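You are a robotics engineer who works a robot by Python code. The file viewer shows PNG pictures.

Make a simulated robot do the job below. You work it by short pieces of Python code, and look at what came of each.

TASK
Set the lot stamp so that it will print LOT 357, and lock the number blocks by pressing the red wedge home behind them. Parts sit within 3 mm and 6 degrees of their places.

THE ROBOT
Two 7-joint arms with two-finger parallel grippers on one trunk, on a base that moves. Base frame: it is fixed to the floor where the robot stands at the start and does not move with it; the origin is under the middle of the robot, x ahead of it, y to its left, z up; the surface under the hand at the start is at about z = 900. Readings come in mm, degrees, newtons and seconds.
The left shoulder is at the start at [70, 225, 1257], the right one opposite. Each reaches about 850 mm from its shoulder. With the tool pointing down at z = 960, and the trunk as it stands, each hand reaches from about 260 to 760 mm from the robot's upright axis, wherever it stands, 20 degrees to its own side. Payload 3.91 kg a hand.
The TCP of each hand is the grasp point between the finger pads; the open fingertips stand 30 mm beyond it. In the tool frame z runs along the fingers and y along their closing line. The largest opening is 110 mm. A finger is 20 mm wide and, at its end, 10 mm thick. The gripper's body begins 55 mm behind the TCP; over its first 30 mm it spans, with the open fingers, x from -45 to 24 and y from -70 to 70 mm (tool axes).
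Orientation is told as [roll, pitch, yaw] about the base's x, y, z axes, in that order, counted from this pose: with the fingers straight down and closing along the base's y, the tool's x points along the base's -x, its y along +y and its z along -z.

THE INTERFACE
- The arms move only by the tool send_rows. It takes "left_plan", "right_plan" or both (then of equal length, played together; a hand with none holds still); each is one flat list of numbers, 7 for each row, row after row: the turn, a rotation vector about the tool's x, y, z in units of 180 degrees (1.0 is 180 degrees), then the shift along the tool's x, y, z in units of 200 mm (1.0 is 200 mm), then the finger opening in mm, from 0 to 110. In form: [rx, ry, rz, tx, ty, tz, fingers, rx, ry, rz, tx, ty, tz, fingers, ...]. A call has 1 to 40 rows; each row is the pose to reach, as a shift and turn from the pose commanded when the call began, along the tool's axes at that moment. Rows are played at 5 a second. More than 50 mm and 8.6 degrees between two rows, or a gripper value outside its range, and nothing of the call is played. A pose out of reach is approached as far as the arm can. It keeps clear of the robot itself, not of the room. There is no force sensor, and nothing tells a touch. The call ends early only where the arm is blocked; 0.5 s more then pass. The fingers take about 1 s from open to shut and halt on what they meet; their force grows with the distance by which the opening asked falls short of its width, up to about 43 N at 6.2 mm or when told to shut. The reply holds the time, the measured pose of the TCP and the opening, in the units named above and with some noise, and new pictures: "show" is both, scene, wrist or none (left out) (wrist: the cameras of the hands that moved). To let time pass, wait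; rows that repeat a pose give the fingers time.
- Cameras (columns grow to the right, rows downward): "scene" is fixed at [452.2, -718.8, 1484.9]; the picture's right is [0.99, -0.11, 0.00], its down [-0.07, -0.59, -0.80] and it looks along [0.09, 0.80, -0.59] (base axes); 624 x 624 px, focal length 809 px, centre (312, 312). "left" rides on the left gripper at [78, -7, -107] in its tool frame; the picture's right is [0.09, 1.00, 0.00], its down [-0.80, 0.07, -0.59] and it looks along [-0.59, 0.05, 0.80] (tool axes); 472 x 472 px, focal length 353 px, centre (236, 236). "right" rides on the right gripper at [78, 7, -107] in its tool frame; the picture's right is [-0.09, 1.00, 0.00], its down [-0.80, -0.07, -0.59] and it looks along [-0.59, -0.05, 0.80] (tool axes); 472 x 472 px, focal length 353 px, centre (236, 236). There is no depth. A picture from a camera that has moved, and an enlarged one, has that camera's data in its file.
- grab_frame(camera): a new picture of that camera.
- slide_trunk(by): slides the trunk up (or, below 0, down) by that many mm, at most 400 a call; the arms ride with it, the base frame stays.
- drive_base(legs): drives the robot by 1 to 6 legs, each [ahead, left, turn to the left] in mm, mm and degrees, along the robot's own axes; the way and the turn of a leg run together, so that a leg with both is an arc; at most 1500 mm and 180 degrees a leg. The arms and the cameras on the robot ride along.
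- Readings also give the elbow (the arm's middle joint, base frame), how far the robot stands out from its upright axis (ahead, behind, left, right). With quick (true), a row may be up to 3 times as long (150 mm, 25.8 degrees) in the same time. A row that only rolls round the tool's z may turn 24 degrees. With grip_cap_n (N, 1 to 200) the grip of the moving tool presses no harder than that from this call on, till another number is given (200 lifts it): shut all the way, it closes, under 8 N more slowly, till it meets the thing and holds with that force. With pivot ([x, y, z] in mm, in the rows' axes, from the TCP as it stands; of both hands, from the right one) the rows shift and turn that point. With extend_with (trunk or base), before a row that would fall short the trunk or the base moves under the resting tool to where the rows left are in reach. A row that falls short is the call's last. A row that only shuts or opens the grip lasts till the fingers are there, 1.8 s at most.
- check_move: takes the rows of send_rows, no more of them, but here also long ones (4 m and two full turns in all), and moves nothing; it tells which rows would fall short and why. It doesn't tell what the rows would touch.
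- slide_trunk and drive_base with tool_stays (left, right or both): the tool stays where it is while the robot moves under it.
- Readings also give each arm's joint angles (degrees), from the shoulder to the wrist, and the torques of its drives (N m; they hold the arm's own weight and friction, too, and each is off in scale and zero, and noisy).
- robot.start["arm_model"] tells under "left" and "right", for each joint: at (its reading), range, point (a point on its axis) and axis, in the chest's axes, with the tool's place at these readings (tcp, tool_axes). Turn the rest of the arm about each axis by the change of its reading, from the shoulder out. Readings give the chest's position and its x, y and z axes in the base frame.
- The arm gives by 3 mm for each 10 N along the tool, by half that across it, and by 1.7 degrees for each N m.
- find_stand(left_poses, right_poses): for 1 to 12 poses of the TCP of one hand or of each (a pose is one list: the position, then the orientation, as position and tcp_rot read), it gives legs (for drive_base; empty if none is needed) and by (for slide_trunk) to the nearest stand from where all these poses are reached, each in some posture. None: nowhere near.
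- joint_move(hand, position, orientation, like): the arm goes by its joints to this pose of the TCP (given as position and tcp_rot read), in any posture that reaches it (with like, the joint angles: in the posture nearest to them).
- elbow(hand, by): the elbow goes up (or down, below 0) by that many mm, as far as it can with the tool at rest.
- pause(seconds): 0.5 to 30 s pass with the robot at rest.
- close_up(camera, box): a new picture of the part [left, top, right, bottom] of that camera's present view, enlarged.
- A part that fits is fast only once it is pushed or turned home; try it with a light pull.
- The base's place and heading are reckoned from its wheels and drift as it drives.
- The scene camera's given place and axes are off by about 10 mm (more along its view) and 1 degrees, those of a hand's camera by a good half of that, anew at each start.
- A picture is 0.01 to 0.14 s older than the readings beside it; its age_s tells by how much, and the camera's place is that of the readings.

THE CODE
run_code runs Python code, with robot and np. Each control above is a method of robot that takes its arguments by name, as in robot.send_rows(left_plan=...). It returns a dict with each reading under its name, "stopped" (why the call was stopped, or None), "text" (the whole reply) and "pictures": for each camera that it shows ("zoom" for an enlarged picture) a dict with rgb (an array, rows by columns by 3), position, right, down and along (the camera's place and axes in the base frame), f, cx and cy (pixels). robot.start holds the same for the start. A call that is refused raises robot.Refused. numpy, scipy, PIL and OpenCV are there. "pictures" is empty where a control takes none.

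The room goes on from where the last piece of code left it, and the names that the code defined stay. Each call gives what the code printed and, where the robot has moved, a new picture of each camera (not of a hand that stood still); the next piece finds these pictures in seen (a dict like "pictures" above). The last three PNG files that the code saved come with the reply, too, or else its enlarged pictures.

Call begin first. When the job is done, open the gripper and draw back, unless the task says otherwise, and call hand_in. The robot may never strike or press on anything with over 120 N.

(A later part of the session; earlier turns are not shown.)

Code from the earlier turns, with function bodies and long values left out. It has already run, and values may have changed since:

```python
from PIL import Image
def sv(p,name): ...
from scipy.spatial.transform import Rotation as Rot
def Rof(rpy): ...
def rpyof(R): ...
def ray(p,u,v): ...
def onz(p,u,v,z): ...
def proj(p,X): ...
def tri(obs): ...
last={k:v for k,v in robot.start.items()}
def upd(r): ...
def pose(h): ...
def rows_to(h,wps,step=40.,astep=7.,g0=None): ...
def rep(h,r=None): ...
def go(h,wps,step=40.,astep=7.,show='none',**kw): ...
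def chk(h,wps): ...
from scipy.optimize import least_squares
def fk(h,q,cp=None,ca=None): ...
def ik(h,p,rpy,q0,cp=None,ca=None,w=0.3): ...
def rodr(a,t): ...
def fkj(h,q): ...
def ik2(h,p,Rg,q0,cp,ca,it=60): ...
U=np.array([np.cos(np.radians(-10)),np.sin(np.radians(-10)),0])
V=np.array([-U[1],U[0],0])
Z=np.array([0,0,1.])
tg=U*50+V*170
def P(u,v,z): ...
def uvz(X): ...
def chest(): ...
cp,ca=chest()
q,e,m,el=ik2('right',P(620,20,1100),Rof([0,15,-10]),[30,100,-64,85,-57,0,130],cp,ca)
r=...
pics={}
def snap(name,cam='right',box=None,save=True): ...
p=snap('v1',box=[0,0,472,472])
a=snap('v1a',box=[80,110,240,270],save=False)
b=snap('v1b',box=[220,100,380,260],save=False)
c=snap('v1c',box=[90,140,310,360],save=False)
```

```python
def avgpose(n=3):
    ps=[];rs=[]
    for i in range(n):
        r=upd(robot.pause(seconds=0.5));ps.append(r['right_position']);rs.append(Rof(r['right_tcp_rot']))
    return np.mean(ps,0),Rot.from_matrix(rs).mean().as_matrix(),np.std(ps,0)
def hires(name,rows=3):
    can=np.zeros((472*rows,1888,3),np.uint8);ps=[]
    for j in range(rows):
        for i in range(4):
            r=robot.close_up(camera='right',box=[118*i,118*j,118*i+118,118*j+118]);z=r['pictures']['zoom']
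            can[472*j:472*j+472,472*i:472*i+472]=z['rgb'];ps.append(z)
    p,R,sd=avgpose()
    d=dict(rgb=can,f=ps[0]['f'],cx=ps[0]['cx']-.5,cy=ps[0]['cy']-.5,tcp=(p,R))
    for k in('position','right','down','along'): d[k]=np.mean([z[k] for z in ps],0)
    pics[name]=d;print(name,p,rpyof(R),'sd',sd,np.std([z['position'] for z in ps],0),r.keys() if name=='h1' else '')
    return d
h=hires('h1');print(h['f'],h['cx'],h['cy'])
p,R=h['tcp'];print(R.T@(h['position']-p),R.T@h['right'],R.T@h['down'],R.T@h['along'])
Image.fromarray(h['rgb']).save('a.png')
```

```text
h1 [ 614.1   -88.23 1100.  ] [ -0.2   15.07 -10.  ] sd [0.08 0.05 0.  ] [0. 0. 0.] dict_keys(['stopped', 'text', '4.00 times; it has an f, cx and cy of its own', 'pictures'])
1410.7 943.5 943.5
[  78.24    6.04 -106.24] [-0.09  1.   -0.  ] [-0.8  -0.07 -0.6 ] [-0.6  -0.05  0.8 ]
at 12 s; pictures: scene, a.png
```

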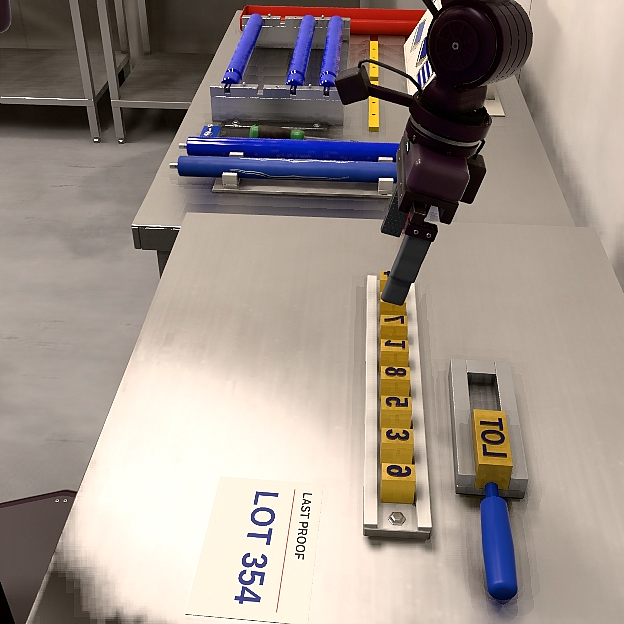

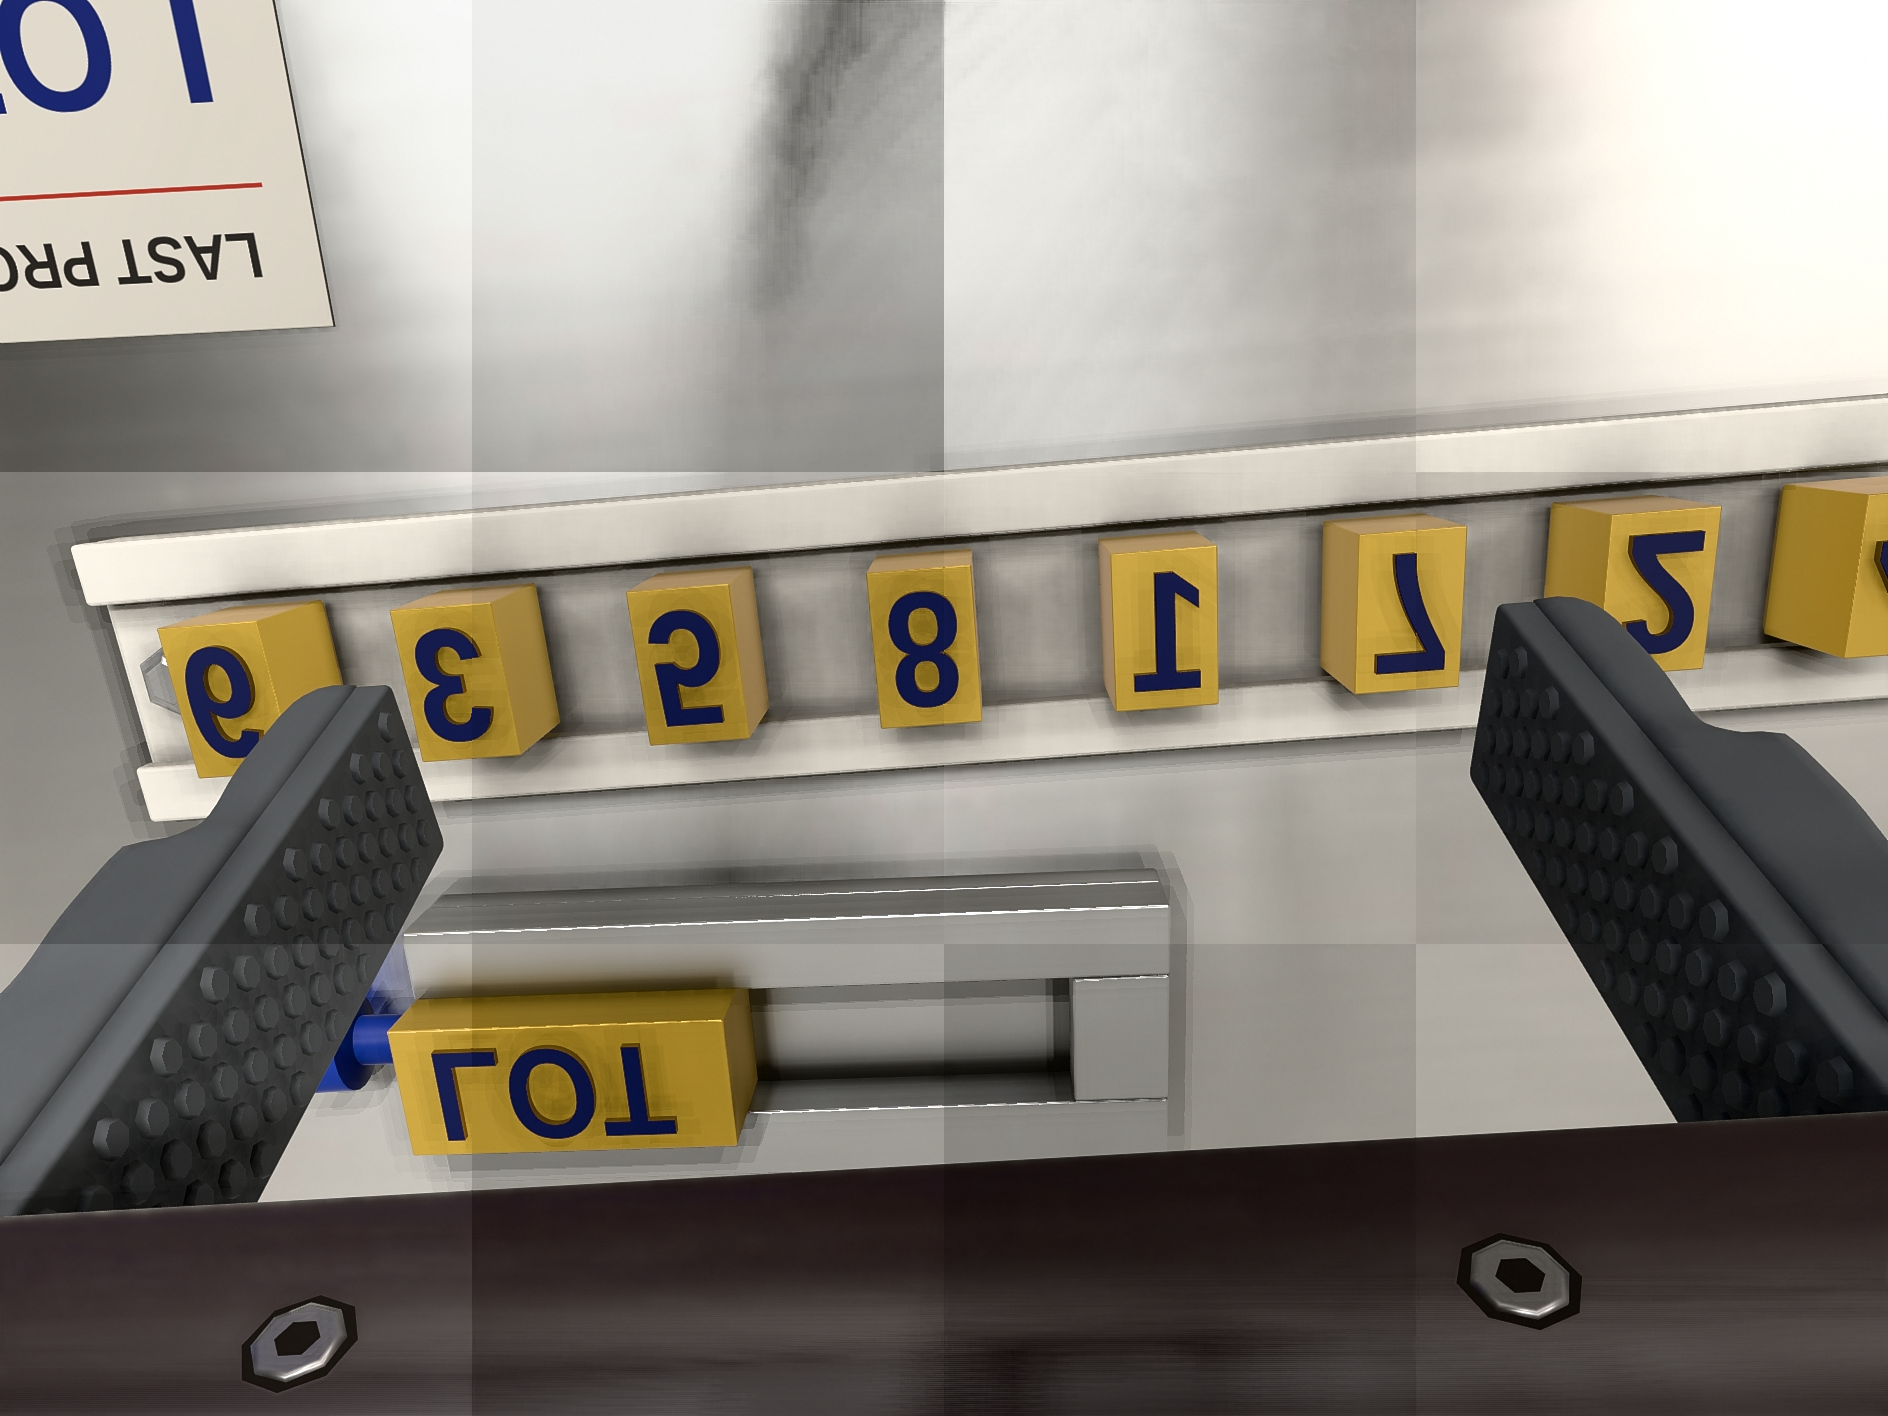

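```python
go('right',[(P(690,10,1040),[0,15,-10])]);hires('h2')
go('right',[(P(665,0,1060),[0,0,80])],astep=8);hires('h3')
go('right',[(P(650,10,1070),[0,0,170])],astep=8);hires('h4')
go('right',[(P(665,0,1060),[0,0,-100])],astep=8);hires('h5')
for n,m in zip(('h3','h4','h5'),'abc'): Image.fromarray(pics[n]['rgb']).save(m+'.png')
```

```text
right t 13.4 pos [680.4, -110.6, 1039.4] rot [-0.1, 15.1, -9.9] gap 109.9 stop None
   q [-10.7, 97.7, -21.6, 77.3, -71.9, 23.6, 127.1] tau [7.25, 16.35, 5.96, -2.08, -0.46, 0.29, 0.01]
h2 [ 681.3  -110.43 1039.5 ] [-0.07 15.   -9.93] sd [0.42 0.26 0.16] [0. 0. 0.] 
right t 17.7 pos [655.8, -115.2, 1060.2] rot [0.0, -0.4, 79.9] gap 109.9 stop None
   q [-1.3, 120.8, -52.7, 104.7, -31.5, 18.6, 60.9] tau [5.49, 15.63, 3.6, -2.69, -0.02, 0.09, -0.01]
h3 [ 655.33 -115.47 1060.13] [ 0.1 -0.5 79.6] sd [0.05 0.05 0.05] [0. 0. 0.] 
right t 21.9 pos [641.5, -101.5, 1071.0] rot [0.4, 0.0, 170.2] gap 109.9 stop None
   q [-18.0, 132.9, -50.0, 110.5, -13.2, 20.2, -17.5] tau [7.07, 13.05, 1.19, -3.18, -0.01, -0.04, 0.02]
h4 [ 641.5 -101.9 1070.9] [  0.3   0.2 170. ] sd [0. 0. 0.] [0. 0. 0.] 
right t 26.4 pos [655.0, -116.9, 1058.1] rot [0.2, -0.1, -99.9] gap 109.9 stop None
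   q [-29.5, 135.4, -50.2, 106.1, -0.8, 21.9, -102.5] tau [7.56, 12.67, 0.5, -3.34, -0.1, 0.1, 0.02]
h5 [ 654.8  -116.27 1060.3 ] [  0.   -0.1 -99.8] sd [0.   0.09 0.  ] [0. 0. 0.]
at 28 s; pictures: scene, right, a.png, b.png, c.png
```

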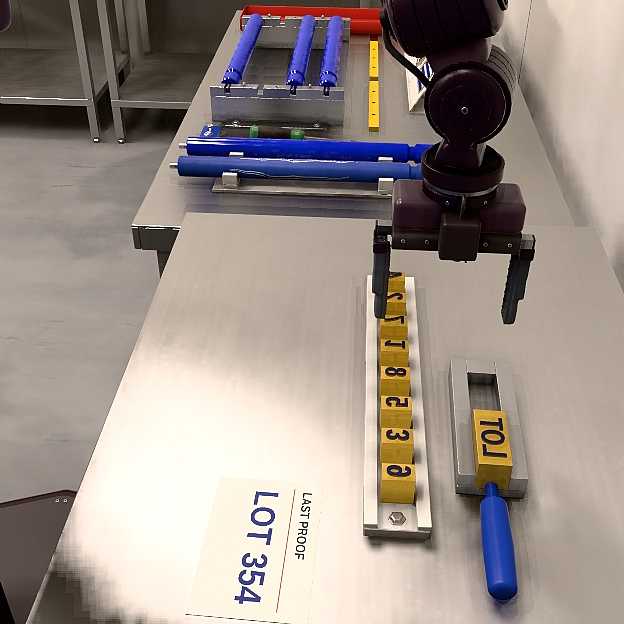

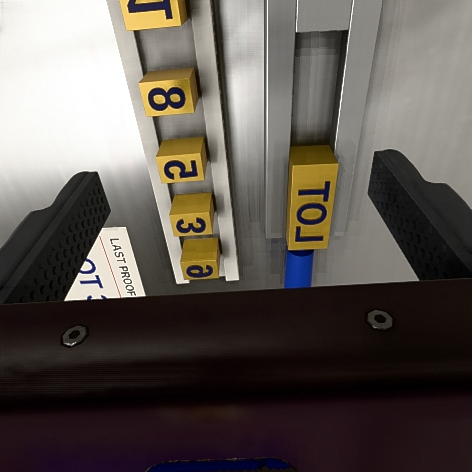

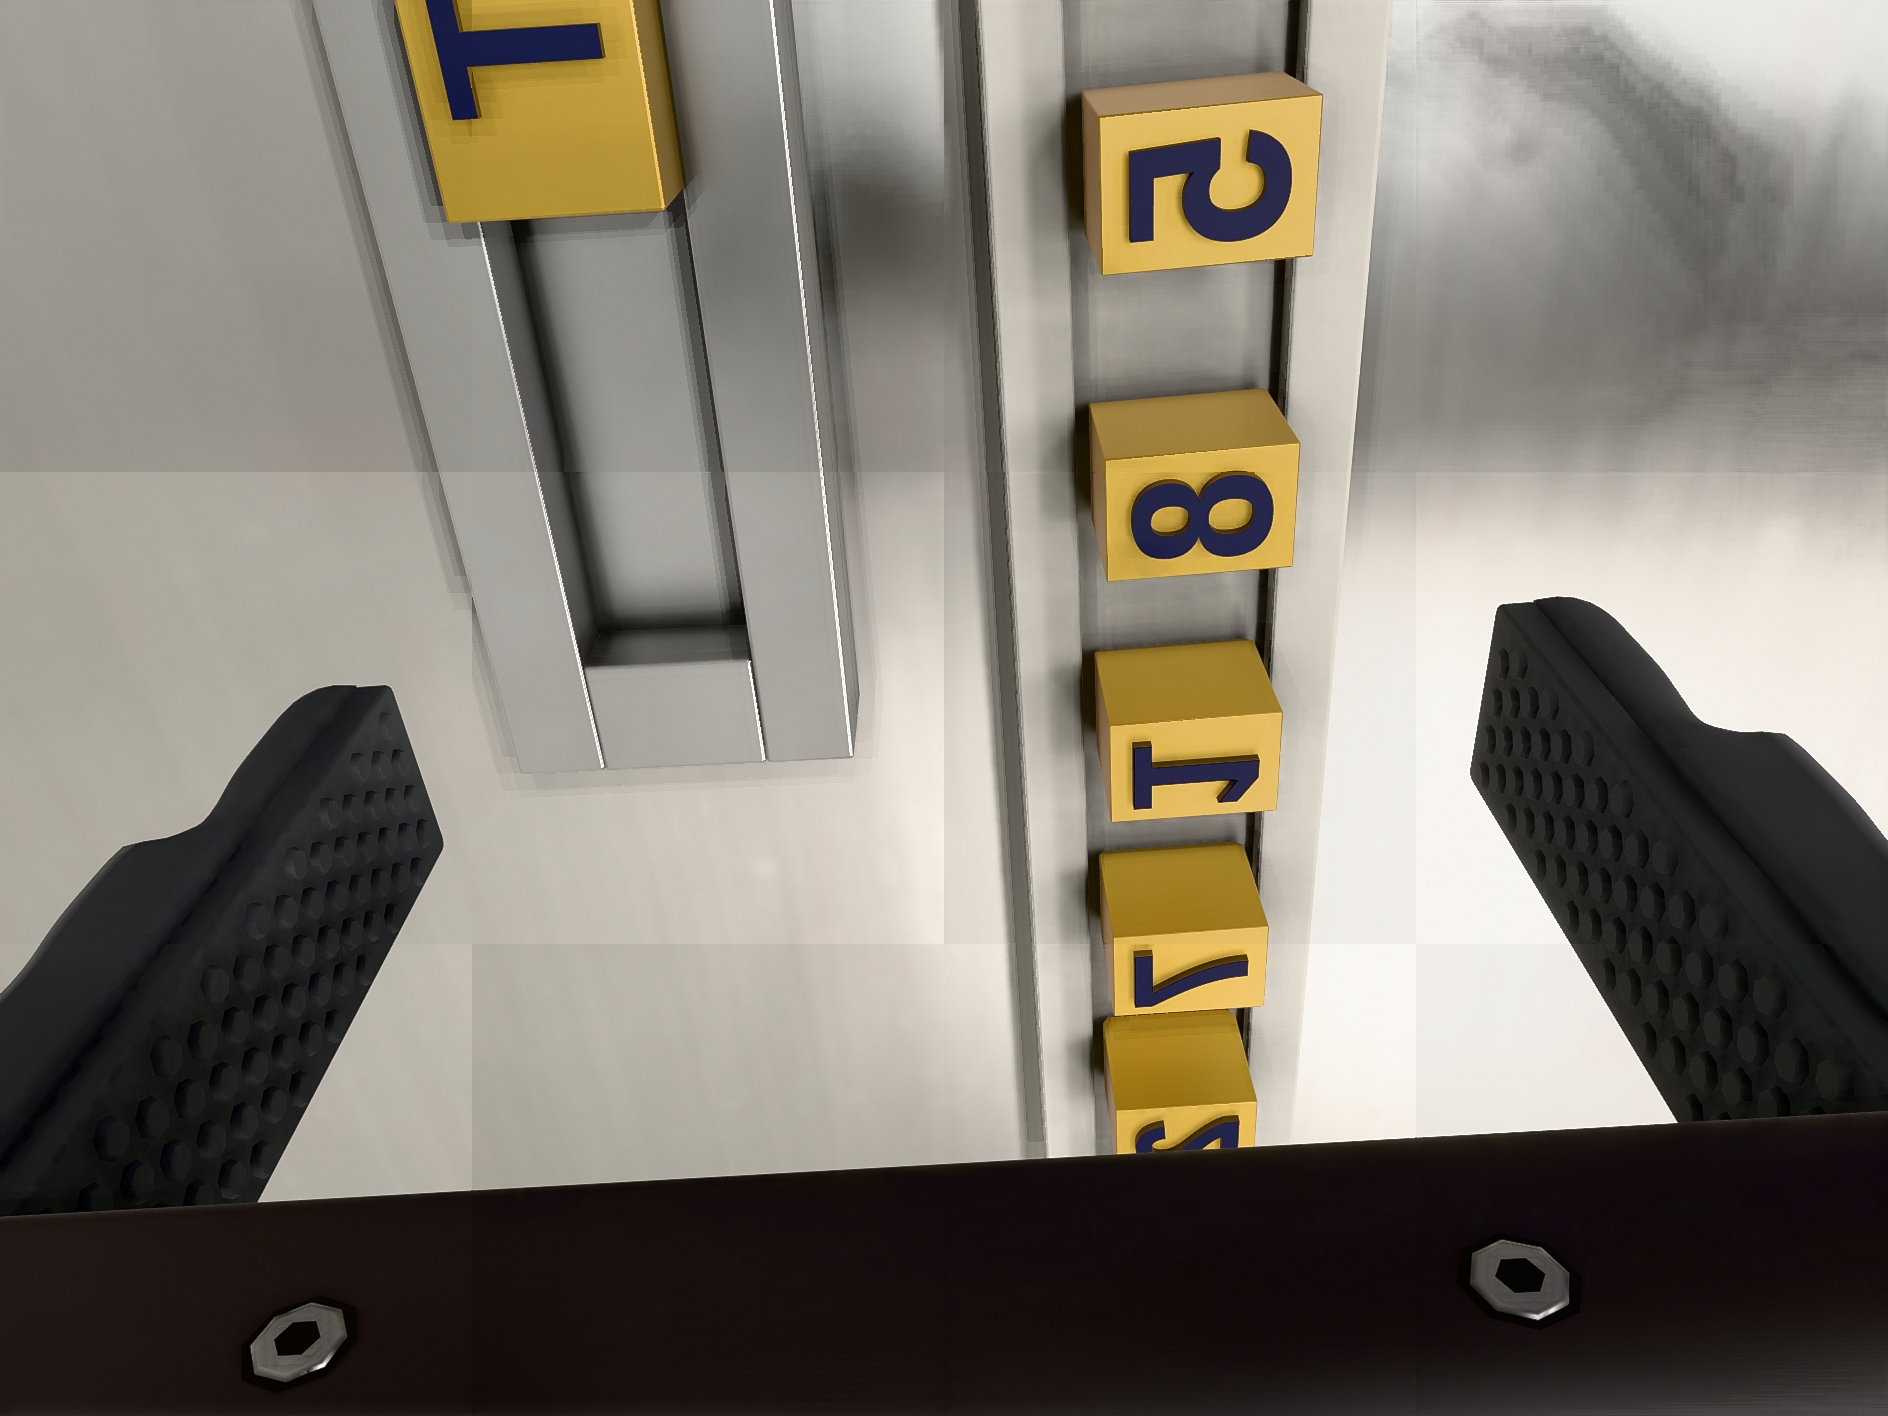

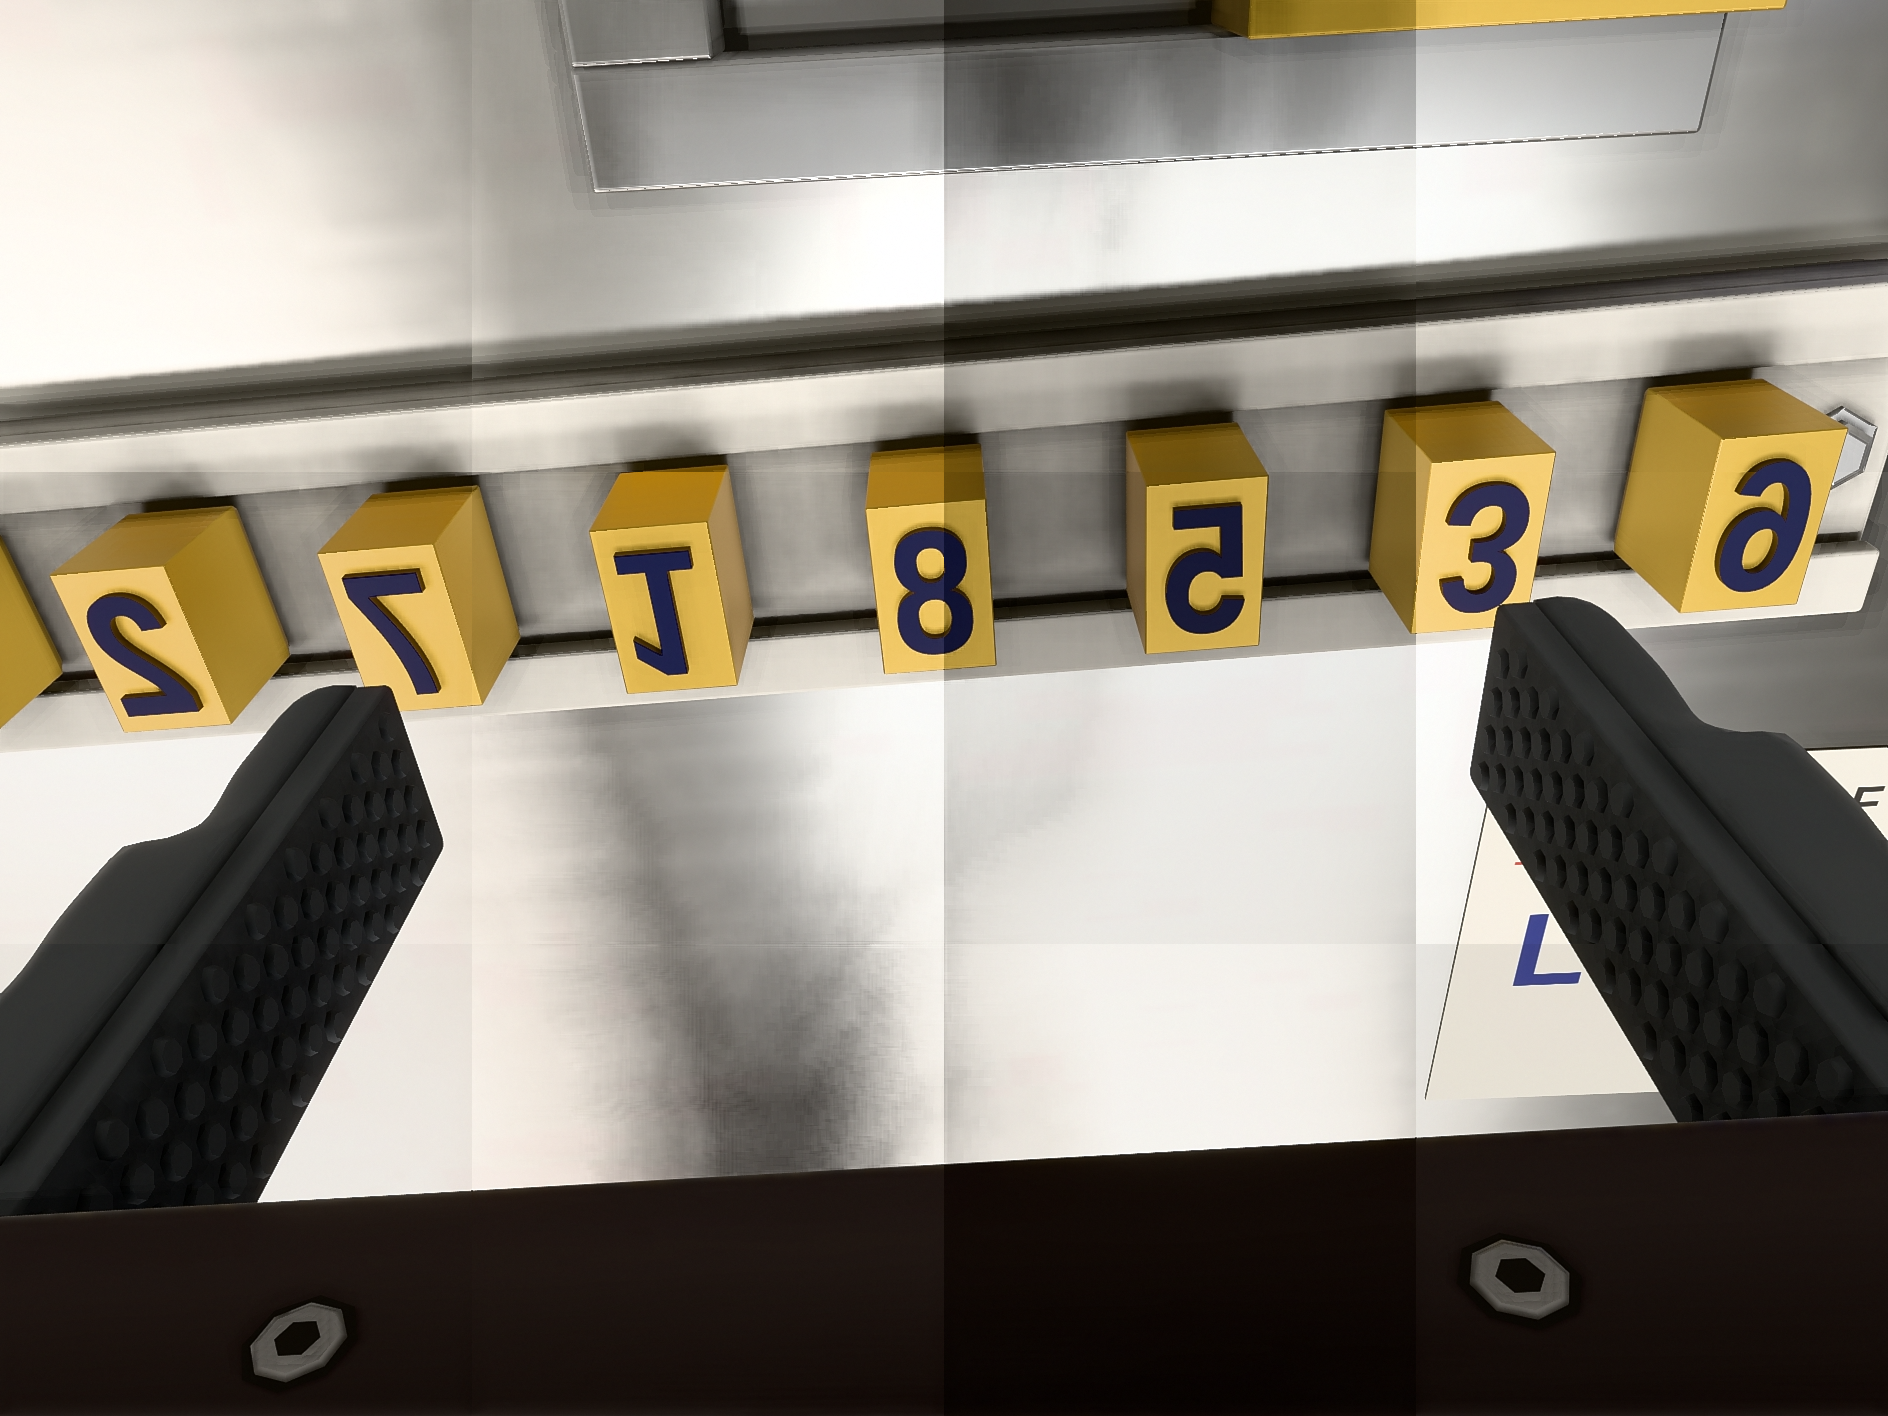

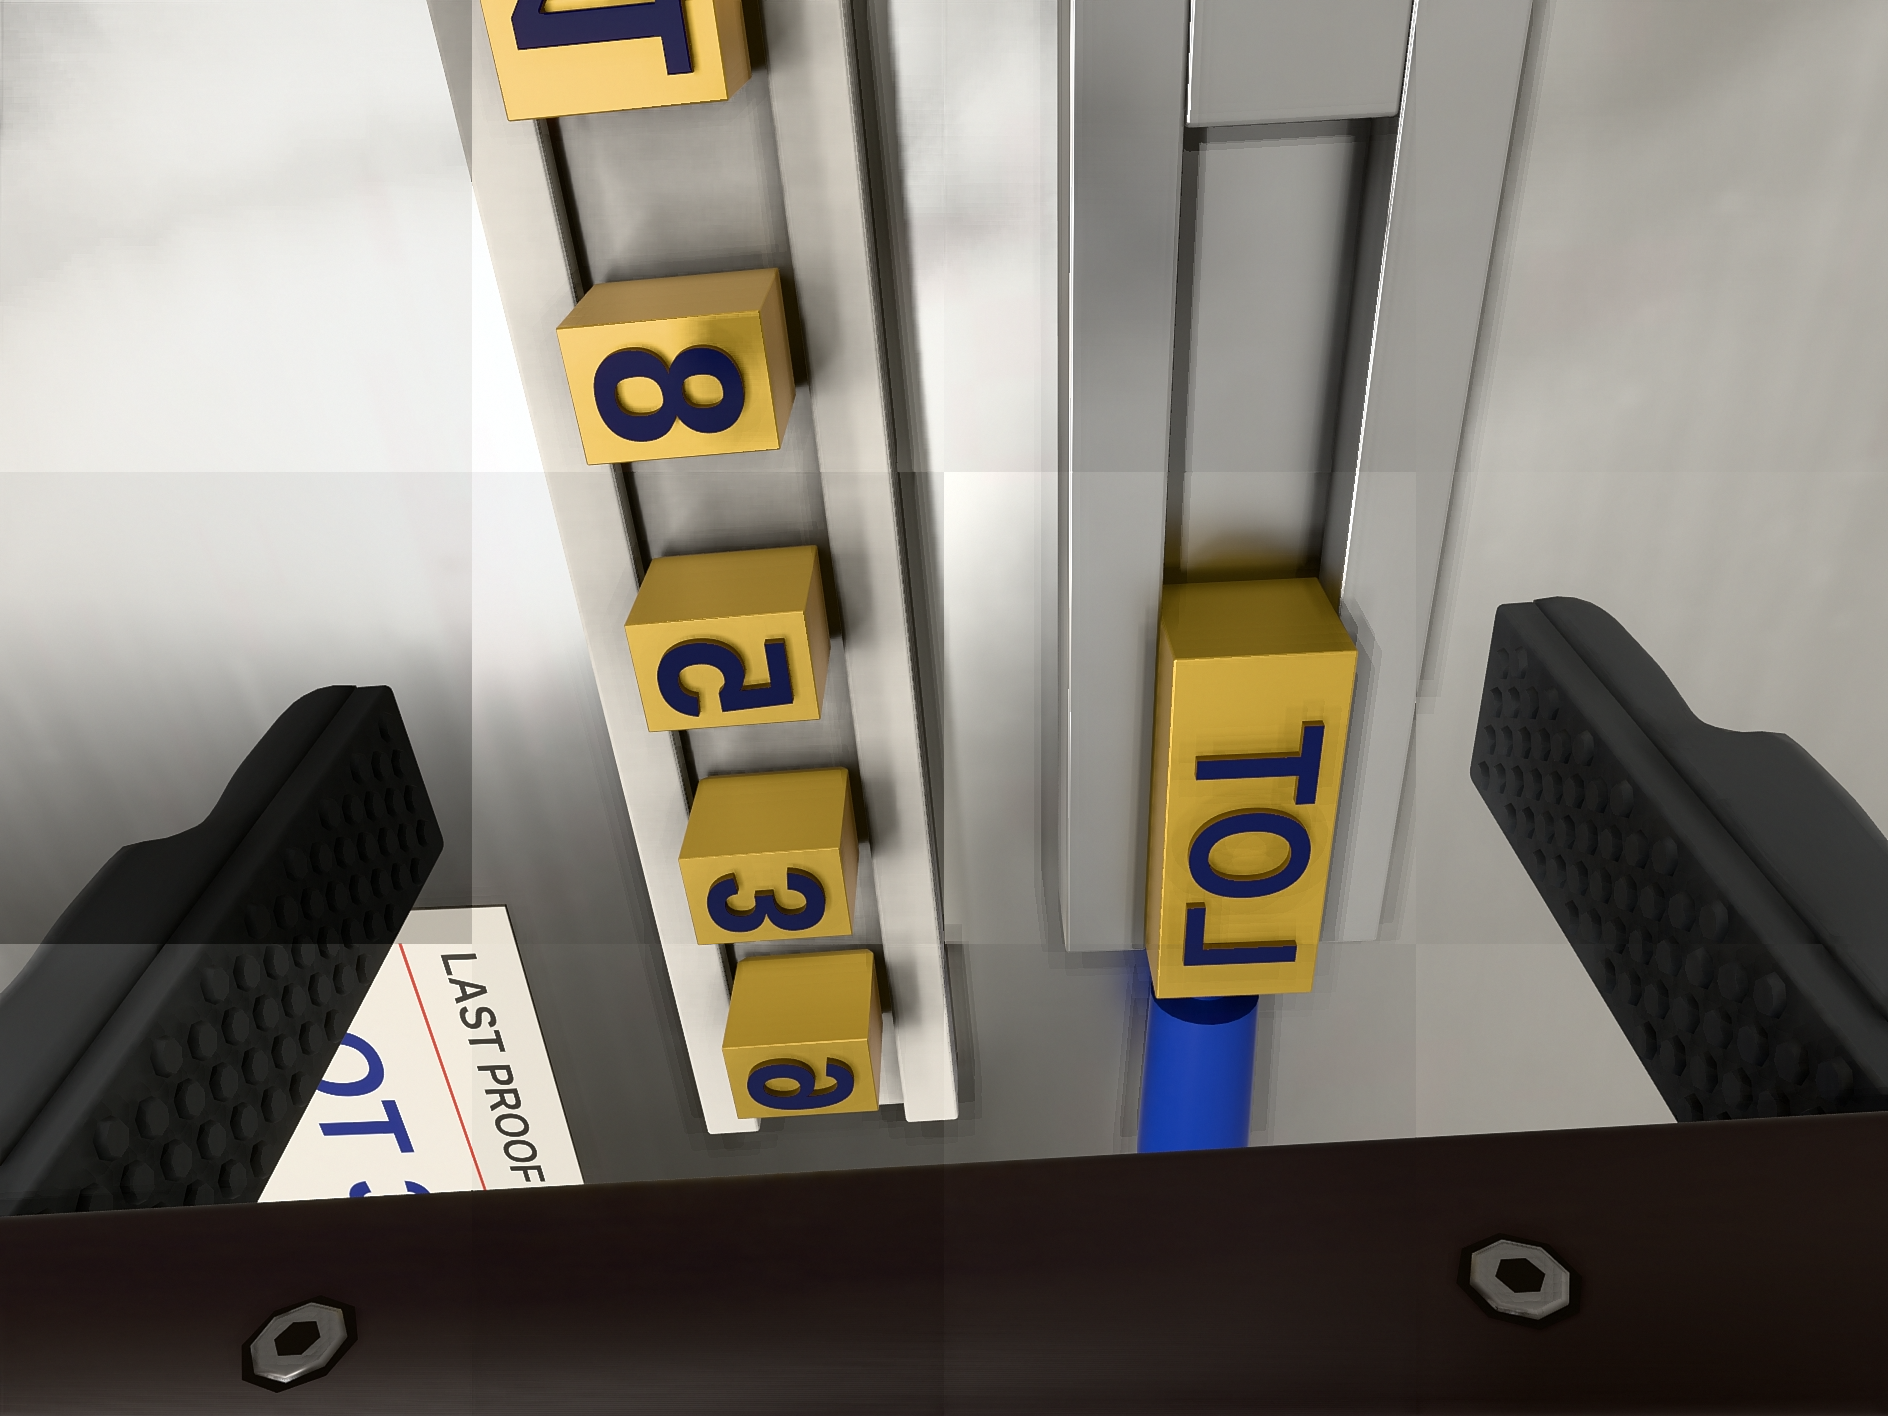

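```python
OBS={'h1':{'3a':(391,609),'3b':(489,601),'3c':(519,755),'3d':(423,761),'5a':(627,591),'5b':(728,583),'5c':(749,738),'5d':(650,745),'8a':(867,573),'8b':(973,565),'8c':(982,721),'8d':(881,728),'1a':(1110,554),'1b':(1217,545),'1c':(1218,703),'1d':(1115,711),'7a':(1358,535),'7b':(1466,526),'7c':(1459,686),'7d':(1356,694),'La':(388,1032),'Lb':(723,1020),'Lc':(738,1145),'Ld':(413,1155),'Sb':(1073,979),'Sc':(1075,1101),'Fb':(1168,905),'Fa':(404,935)},
'h3':{'5d':(1100,116),'5a':(1323,95),'5b':(1312,255),'5c':(1103,275),'8d':(1105,460),'8a':(1299,442),'8b':(1293,565),'8c':(1108,581),'1d':(1110,727),'1a':(1282,712),'1b':(1276,809),'1c':(1112,822),'7d':(1114,938),'7a':(1268,926),'7b':(1264,1005),'7c':(1115,1016),'Lc':(448,222),'Lb':(664,209),'Sc':(586,667),'Sb':(749,660),'Fb':(853,756)},
'h4':{'3c':(1432,463),'3d':(1555,452),'3b':(1413,633),'5c':(1146,486),'5d':(1268,476),'5a':(1259,645),'5b':(1147,654),'8c':(866,509),'8d':(985,499),'8a':(996,665),'8b':(885,674),'1c':(590,531),'1d':(707,522),'1a':(737,685),'1b':(627,693),'7c':(318,554),'7d':(434,545),'7a':(481,705),'Fb':(595,191),'Fa':(1699,131),'Sb':(711,58),'Lb':(1250,38),'La':(1786,8)},
'h5':{'8b':(556,329),'8c':(758,311),'8d':(779,449),'8a':(587,464),'5b':(625,626),'5c':(803,611),'5d':(819,718),'5a':(649,732),'3b':(679,860),'3c':(839,848),'3d':(852,934),'3a':(697,944),'1a':(509,121),'1d':(727,99),'Lb':(1174,659),'Lc':(1357,651),'Ld':(1311,992),'La':(1158,998),'Sb':(1188,125),'Sc':(1398,115),'Fa':(1067,950)}}
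np.set_printoptions(precision=3,suppress=True)
def camR(d): return np.array([d['right'],d['down'],d['along']]).T
for n in('h1','h2','h3','h4','h5'):
    d=pics[n];p,R=d['tcp'];print(n,R.T@(d['position']-p),(R.T@camR(d)).T.ravel())
for k,hh in(('right',robot.start),):
    d=hh['pictures']['right'];R=Rof(hh['right_tcp_rot']);print(R.T@(d['position']-np.array(hh['right_position'])),(R.T@camR(d)).T.ravel())
def corr(d,x):
    C=camR(d);e=dict(d);e['position']=d['position']+C@x[:3];C2=C@Rot.from_rotvec(np.radians(x[3:6])).as_matrix()
    e['right'],e['down'],e['along']=C2.T;return e
def bundle(OBS,sp=0.3,sr=0.1):
    views=list(OBS);names=sorted({k for v in OBS.values() for k in v})
    X0=np.array([tri([(pics[v],*OBS[v][k]) for v in views if k in OBS[v]])[0] for k in names])
    def f(x):
        X=x[6+6*len(views):].reshape(-1,3);out=[x[:3]/6,x[3:6]/0.7]
        for i,v in enumerate(views):
            dv=x[6+6*i:12+6*i];c=corr(corr(pics[v],x[:6]),dv);ks=list(OBS[v])
            out.append((proj(c,X[[names.index(k) for k in ks]])-np.array([OBS[v][k] for k in ks])).ravel());out+= [dv[:3]/sp,dv[3:]/sr]
        return np.concatenate(out)
    s=least_squares(f,np.r_[np.zeros(6+6*len(views)),X0.ravel()],loss='soft_l1')
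    print('mount',s.x[:6],'rms',np.sqrt(np.mean(s.fun**2)),'max',np.abs(s.fun).max());print(s.x[6:6+6*len(views)].reshape(-1,6))
    return s.x[:6],dict(zip(names,s.x[6+6*len(views):].reshape(-1,3))),dict(zip(views,s.x[6:6+6*len(views)].reshape(-1,6)))
mount,PT,DV=bundle(OBS)
for k in PT:print(k,uvz(PT[k]).round(2))
```

```text
h1 [  78.24     6.035 -106.235] [-0.085  0.996 -0.    -0.799 -0.069 -0.597 -0.595 -0.051  0.802]
h2 [  77.837    5.519 -107.421] [-0.086  0.996  0.    -0.803 -0.069 -0.592 -0.59  -0.051  0.806]
h3 [  77.539    6.56  -107.336] [-0.085  0.996  0.003 -0.802 -0.067 -0.593 -0.591 -0.053  0.805]
h4 [  77.615    7.859 -107.09 ] [-0.086  0.996 -0.001 -0.799 -0.07  -0.597 -0.595 -0.051  0.802]
h5 [  76.394    5.851 -106.433] [-0.09   0.996 -0.001 -0.8   -0.073 -0.596 -0.594 -0.053  0.803]
[  77.996    5.564 -106.564] [-0.086  0.996 -0.001 -0.8   -0.07  -0.596 -0.593 -0.051  0.803]
mount [ 0.229  6.444  5.898 -0.036  0.132  0.013] rms 0.5426114513738404 max 2.5898472859440744
[[-0.045  0.08  -0.162  0.017 -0.052  0.11 ]
 [ 0.093  0.275 -0.188 -0.072  0.026 -0.026]
 [-0.029 -0.325  0.185  0.077  0.016 -0.086]
 [-0.015 -0.05   0.18  -0.02   0.007  0.017]]
1a [611.69  47.66 951.8 ]
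1b [611.64  67.22 951.42]
1c [640.84  66.94 951.82]
1d [640.81  47.65 952.09]
3a [610.8  -87.77 951.95]
3b [610.93 -69.19 951.24]
3c [640.35 -68.69 952.21]
3d [640.23 -88.11 951.76]
5a [611.2  -42.74 951.8 ]
5b [611.33 -23.52 951.87]
5c [640.45 -23.48 951.86]
5d [640.35 -42.91 951.66]
7a [611.89  92.8  951.96]
7b [611.83 111.92 952.15]
7c [641.05 112.11 952.09]
7d [640.96  92.73 952.25]
8a [611.4    2.49 951.49]
8b [611.43  21.81 951.66]
8c [640.63  21.72 951.86]
8d [640.62   2.37 951.93]
Fa [ 681.38 -107.44  936.43]
Fb [687.28  58.4  935.61]
La [ 697.48 -108.44  952.22]
Lb [700.02 -37.25 951.57]
Lc [729.9  -38.31 951.65]
Ld [ 727.27 -109.76  951.99]
Sb [702.99  37.5  935.85]
Sc [732.65  36.2  935.85]
at 28 s; pictures: none, as the robot has not moved
```

```python
np.set_printoptions(precision=2,suppress=True)
Cn=np.array([[-0.086,0.996,-0.0005],[-0.800,-0.0695,-0.595],[-0.593,-0.0515,0.8035]]).T
u_,_,vt=np.linalg.svd(Cn);Cn=u_@vt
camT=dict(position=np.array([78,6.3,-106.9]),right=Cn[:,0],down=Cn[:,1],along=Cn[:,2],f=1410.7,cx=943.5,cy=943.5)
ct=corr(camT,mount);print(ct['position'])
for q in[(390,687),(443,845),(1498,606),(1471,775)]:
    print(onz(ct,*q,30),onz(camT,*q,30))
def C(n): return corr(corr(pics[n],mount),DV.get(n,np.zeros(6)))
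def vert(c,u,v,top):
    o,d=ray(c,u,v);t=((top-o)[:2]@d[:2])/(d[:2]@d[:2]);X=o+t*d;return uvz(X),np.linalg.norm((X-top)[:2])
print('slot floor at LOT',vert(C('h5'),1316,578,PT['Lc']))
print('slot floor at wall',vert(C('h3'),597,633,PT['Sc']))
print('block bottoms',vert(C('h5'),816,546,PT['5c']),vert(C('h5'),847,769,PT['3c']),vert(C('h4'),1386,410,PT['3c']),vert(C('h4'),1645,389,PT['3c']-V*45),vert(C('h3'),1244,845,PT['7a']))
Image.fromarray(pics['h2']['rgb']).save('a.png')
```

```text
[  69.32    5.78 -106.  ]
[  7.47 -57.9   30.  ] [ 15.89 -58.17  30.  ]
[-12.34 -58.16  30.  ] [ -4.06 -58.46  30.  ]
[ 6.59 57.51 30.  ] [14.97 57.98 30.  ]
[-13.21  57.47  30.  ] [-4.93 57.91 30.  ]
slot floor at LOT (array([729.76, -38.39, 920.88]), np.float64(0.15966564542292197))
slot floor at wall (array([732.92,  36.01, 921.82]), np.float64(0.3241405090292027))
block bottoms (array([640.55, -23.51, 923.76]), np.float64(0.10652938065118756)) (array([640.33, -68.68, 923.74]), np.float64(0.018174155299149123)) (array([640.44, -68.78, 923.41]), np.float64(0.13047868569483326)) (array([ 640.07, -113.5 ,  923.13]), np.float64(0.3364844902684497)) (array([611.68,  92.73, 924.05]), np.float64(0.22340908853700805))
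at 28 s; pictures: a.png
```

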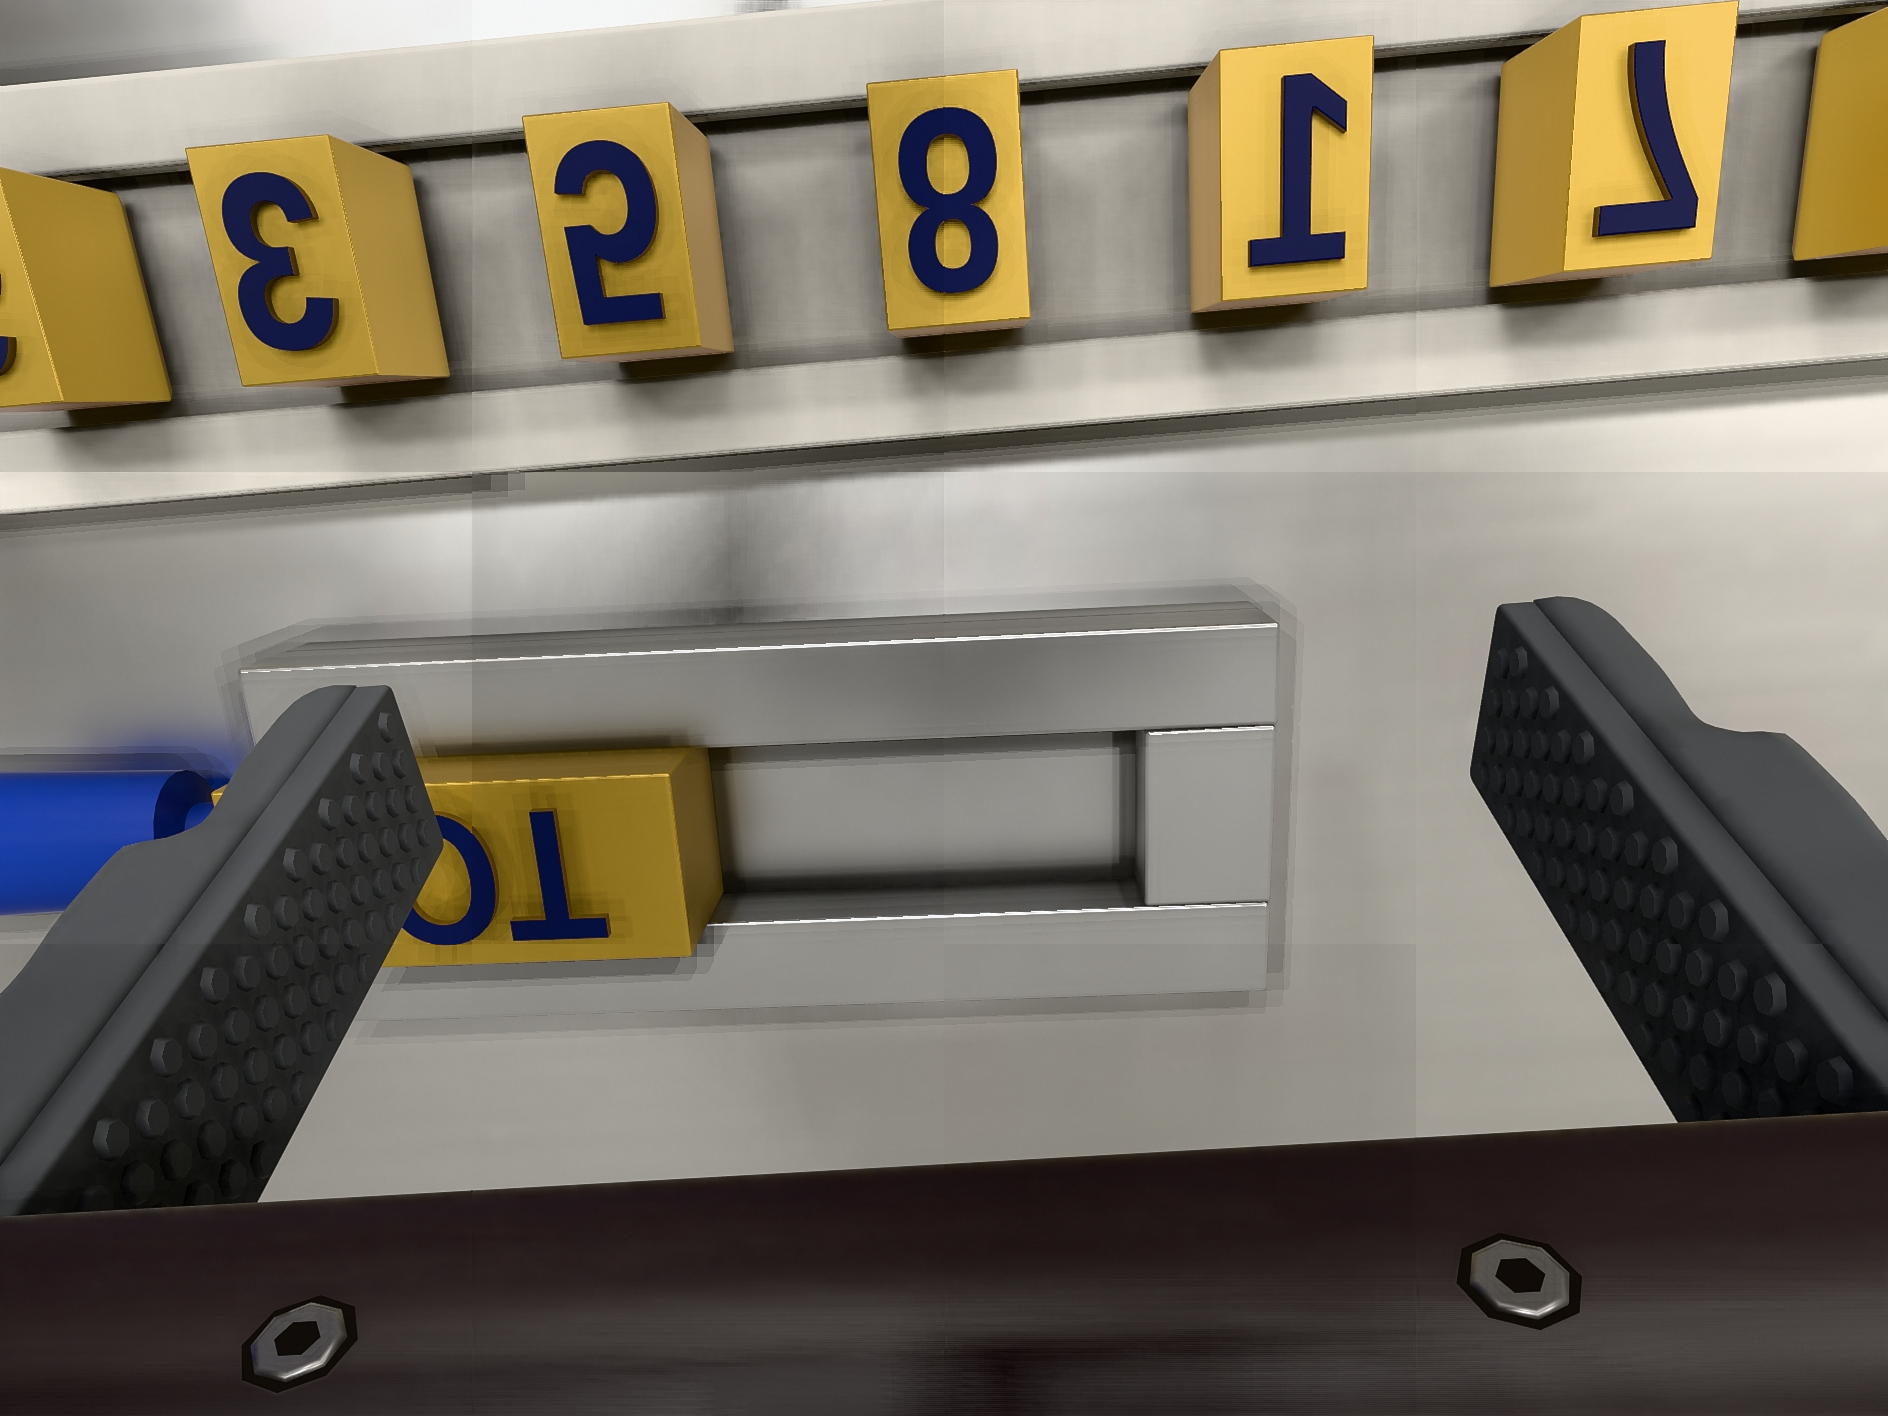

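```python
OBS['h2']={'3a':(186,149),'3b':(328,135),'3c':(378,375),'3d':(243,386),'5a':(523,117),'5b':(668,102),'5c':(700,347),'5d':(562,358),'8a':(867,84),'8b':(1017,69),'8c':(1030,318),'8d':(888,330),'1a':(1220,50),'1b':(1374,35),'1c':(1366,288),'1d':(1222,301),'7a':(1581,16),'7c':(1711,259),'7d':(1563,271),'Lb':(668,774),'Lc':(690,957),'Sb':(1148,732),'Sc':(1146,905),'Fa':(241,671),'Fb':(1277,624)}
OBS['h1']['card']=(335,326);OBS['h5']['card']=(506,905)
mount,PT,DV=bundle(OBS);print(corr(camT,mount)['position'],uvz(PT['card']),uvz(PT['5a']))
def settle(s=1.0): upd(robot.pause(seconds=s))
def hires(name,rows=3,cols=(0,1,2,3)):
    settle(1.0);p,R,sd=avgpose(2)
    can=np.zeros((472*rows,1888,3),np.uint8);ps=[]
    for j in range(rows):
        for i in cols:
            r=robot.close_up(camera='right',box=[118*i,118*j,118*i+118,118*j+118]);z=r['pictures']['zoom']
            can[472*j:472*j+472,472*i:472*i+472]=z['rgb'];ps.append(z)
    d=dict(rgb=can,f=ps[0]['f'],cx=943.5,cy=943.5,tcp=(p,R))
    for k in('position','right','down','along'): d[k]=np.mean([z[k] for z in ps],0)
    pics[name]=d;print(name,uvz(p),rpyof(R),'sd',sd,R.T@(d['position']-p))
    return d
chk('right',[(P(660,370,1050),[0,0,-100]),(P(640,370,1030),[0,0,80+90]),(P(640,370,1030),[0,0,80]),(P(640,370,1030),[0,0,0]),(P(560,370,975),[0,-20,-10])]);
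go('right',[(P(647,365,1010),[0,0,-100])]);hires('w1');Image.fromarray(pics['w1']['rgb']).save('a.png')
```

```text
mount [-0.26  3.61  7.51 -0.03  0.33 -0.3 ] rms 0.5493342225813325 max 2.2359670364957083
[[ 0.03  0.16 -0.41 -0.02 -0.03  0.07]
 [ 0.13  0.18 -0.06 -0.05  0.06 -0.03]
 [-0.04 -0.32  0.44  0.04  0.02 -0.1 ]
 [ 0.03 -0.15  0.31  0.04  0.04  0.01]
 [-0.17  0.07 -0.19 -0.01 -0.09  0.04]]
[  70.68    5.41 -103.01] [ 557.44 -106.97  900.69] [610.35 -43.92 943.79]
right hand would fall short: row 4, 5, 6 (row 4: joint 1, 2, 7 at its end (1 is at the shoulder); short by 2.0 mm and 86.0 degrees; another posture of the arm reaches the last pose; with extend_with the robot looks for a place from which the rows are in reach)
right t 34.3 pos [701.7, 246.7, 1009.7] rot [0.0, -0.2, -99.8] gap 109.9 stop None
   q [85.4, 49.4, -107.7, 76.2, -68.7, 1.9, -101.7] tau [17.09, 1.36, 6.91, -0.09, 0.01, -0.01, 0.0]
w1 [ 648.75  364.54 1009.95] [ -0.   -0.1 -99.8] sd [0.   0.05 0.05] [  75.95    5.72 -106.28]
at 36 s; pictures: scene, right, a.png
```

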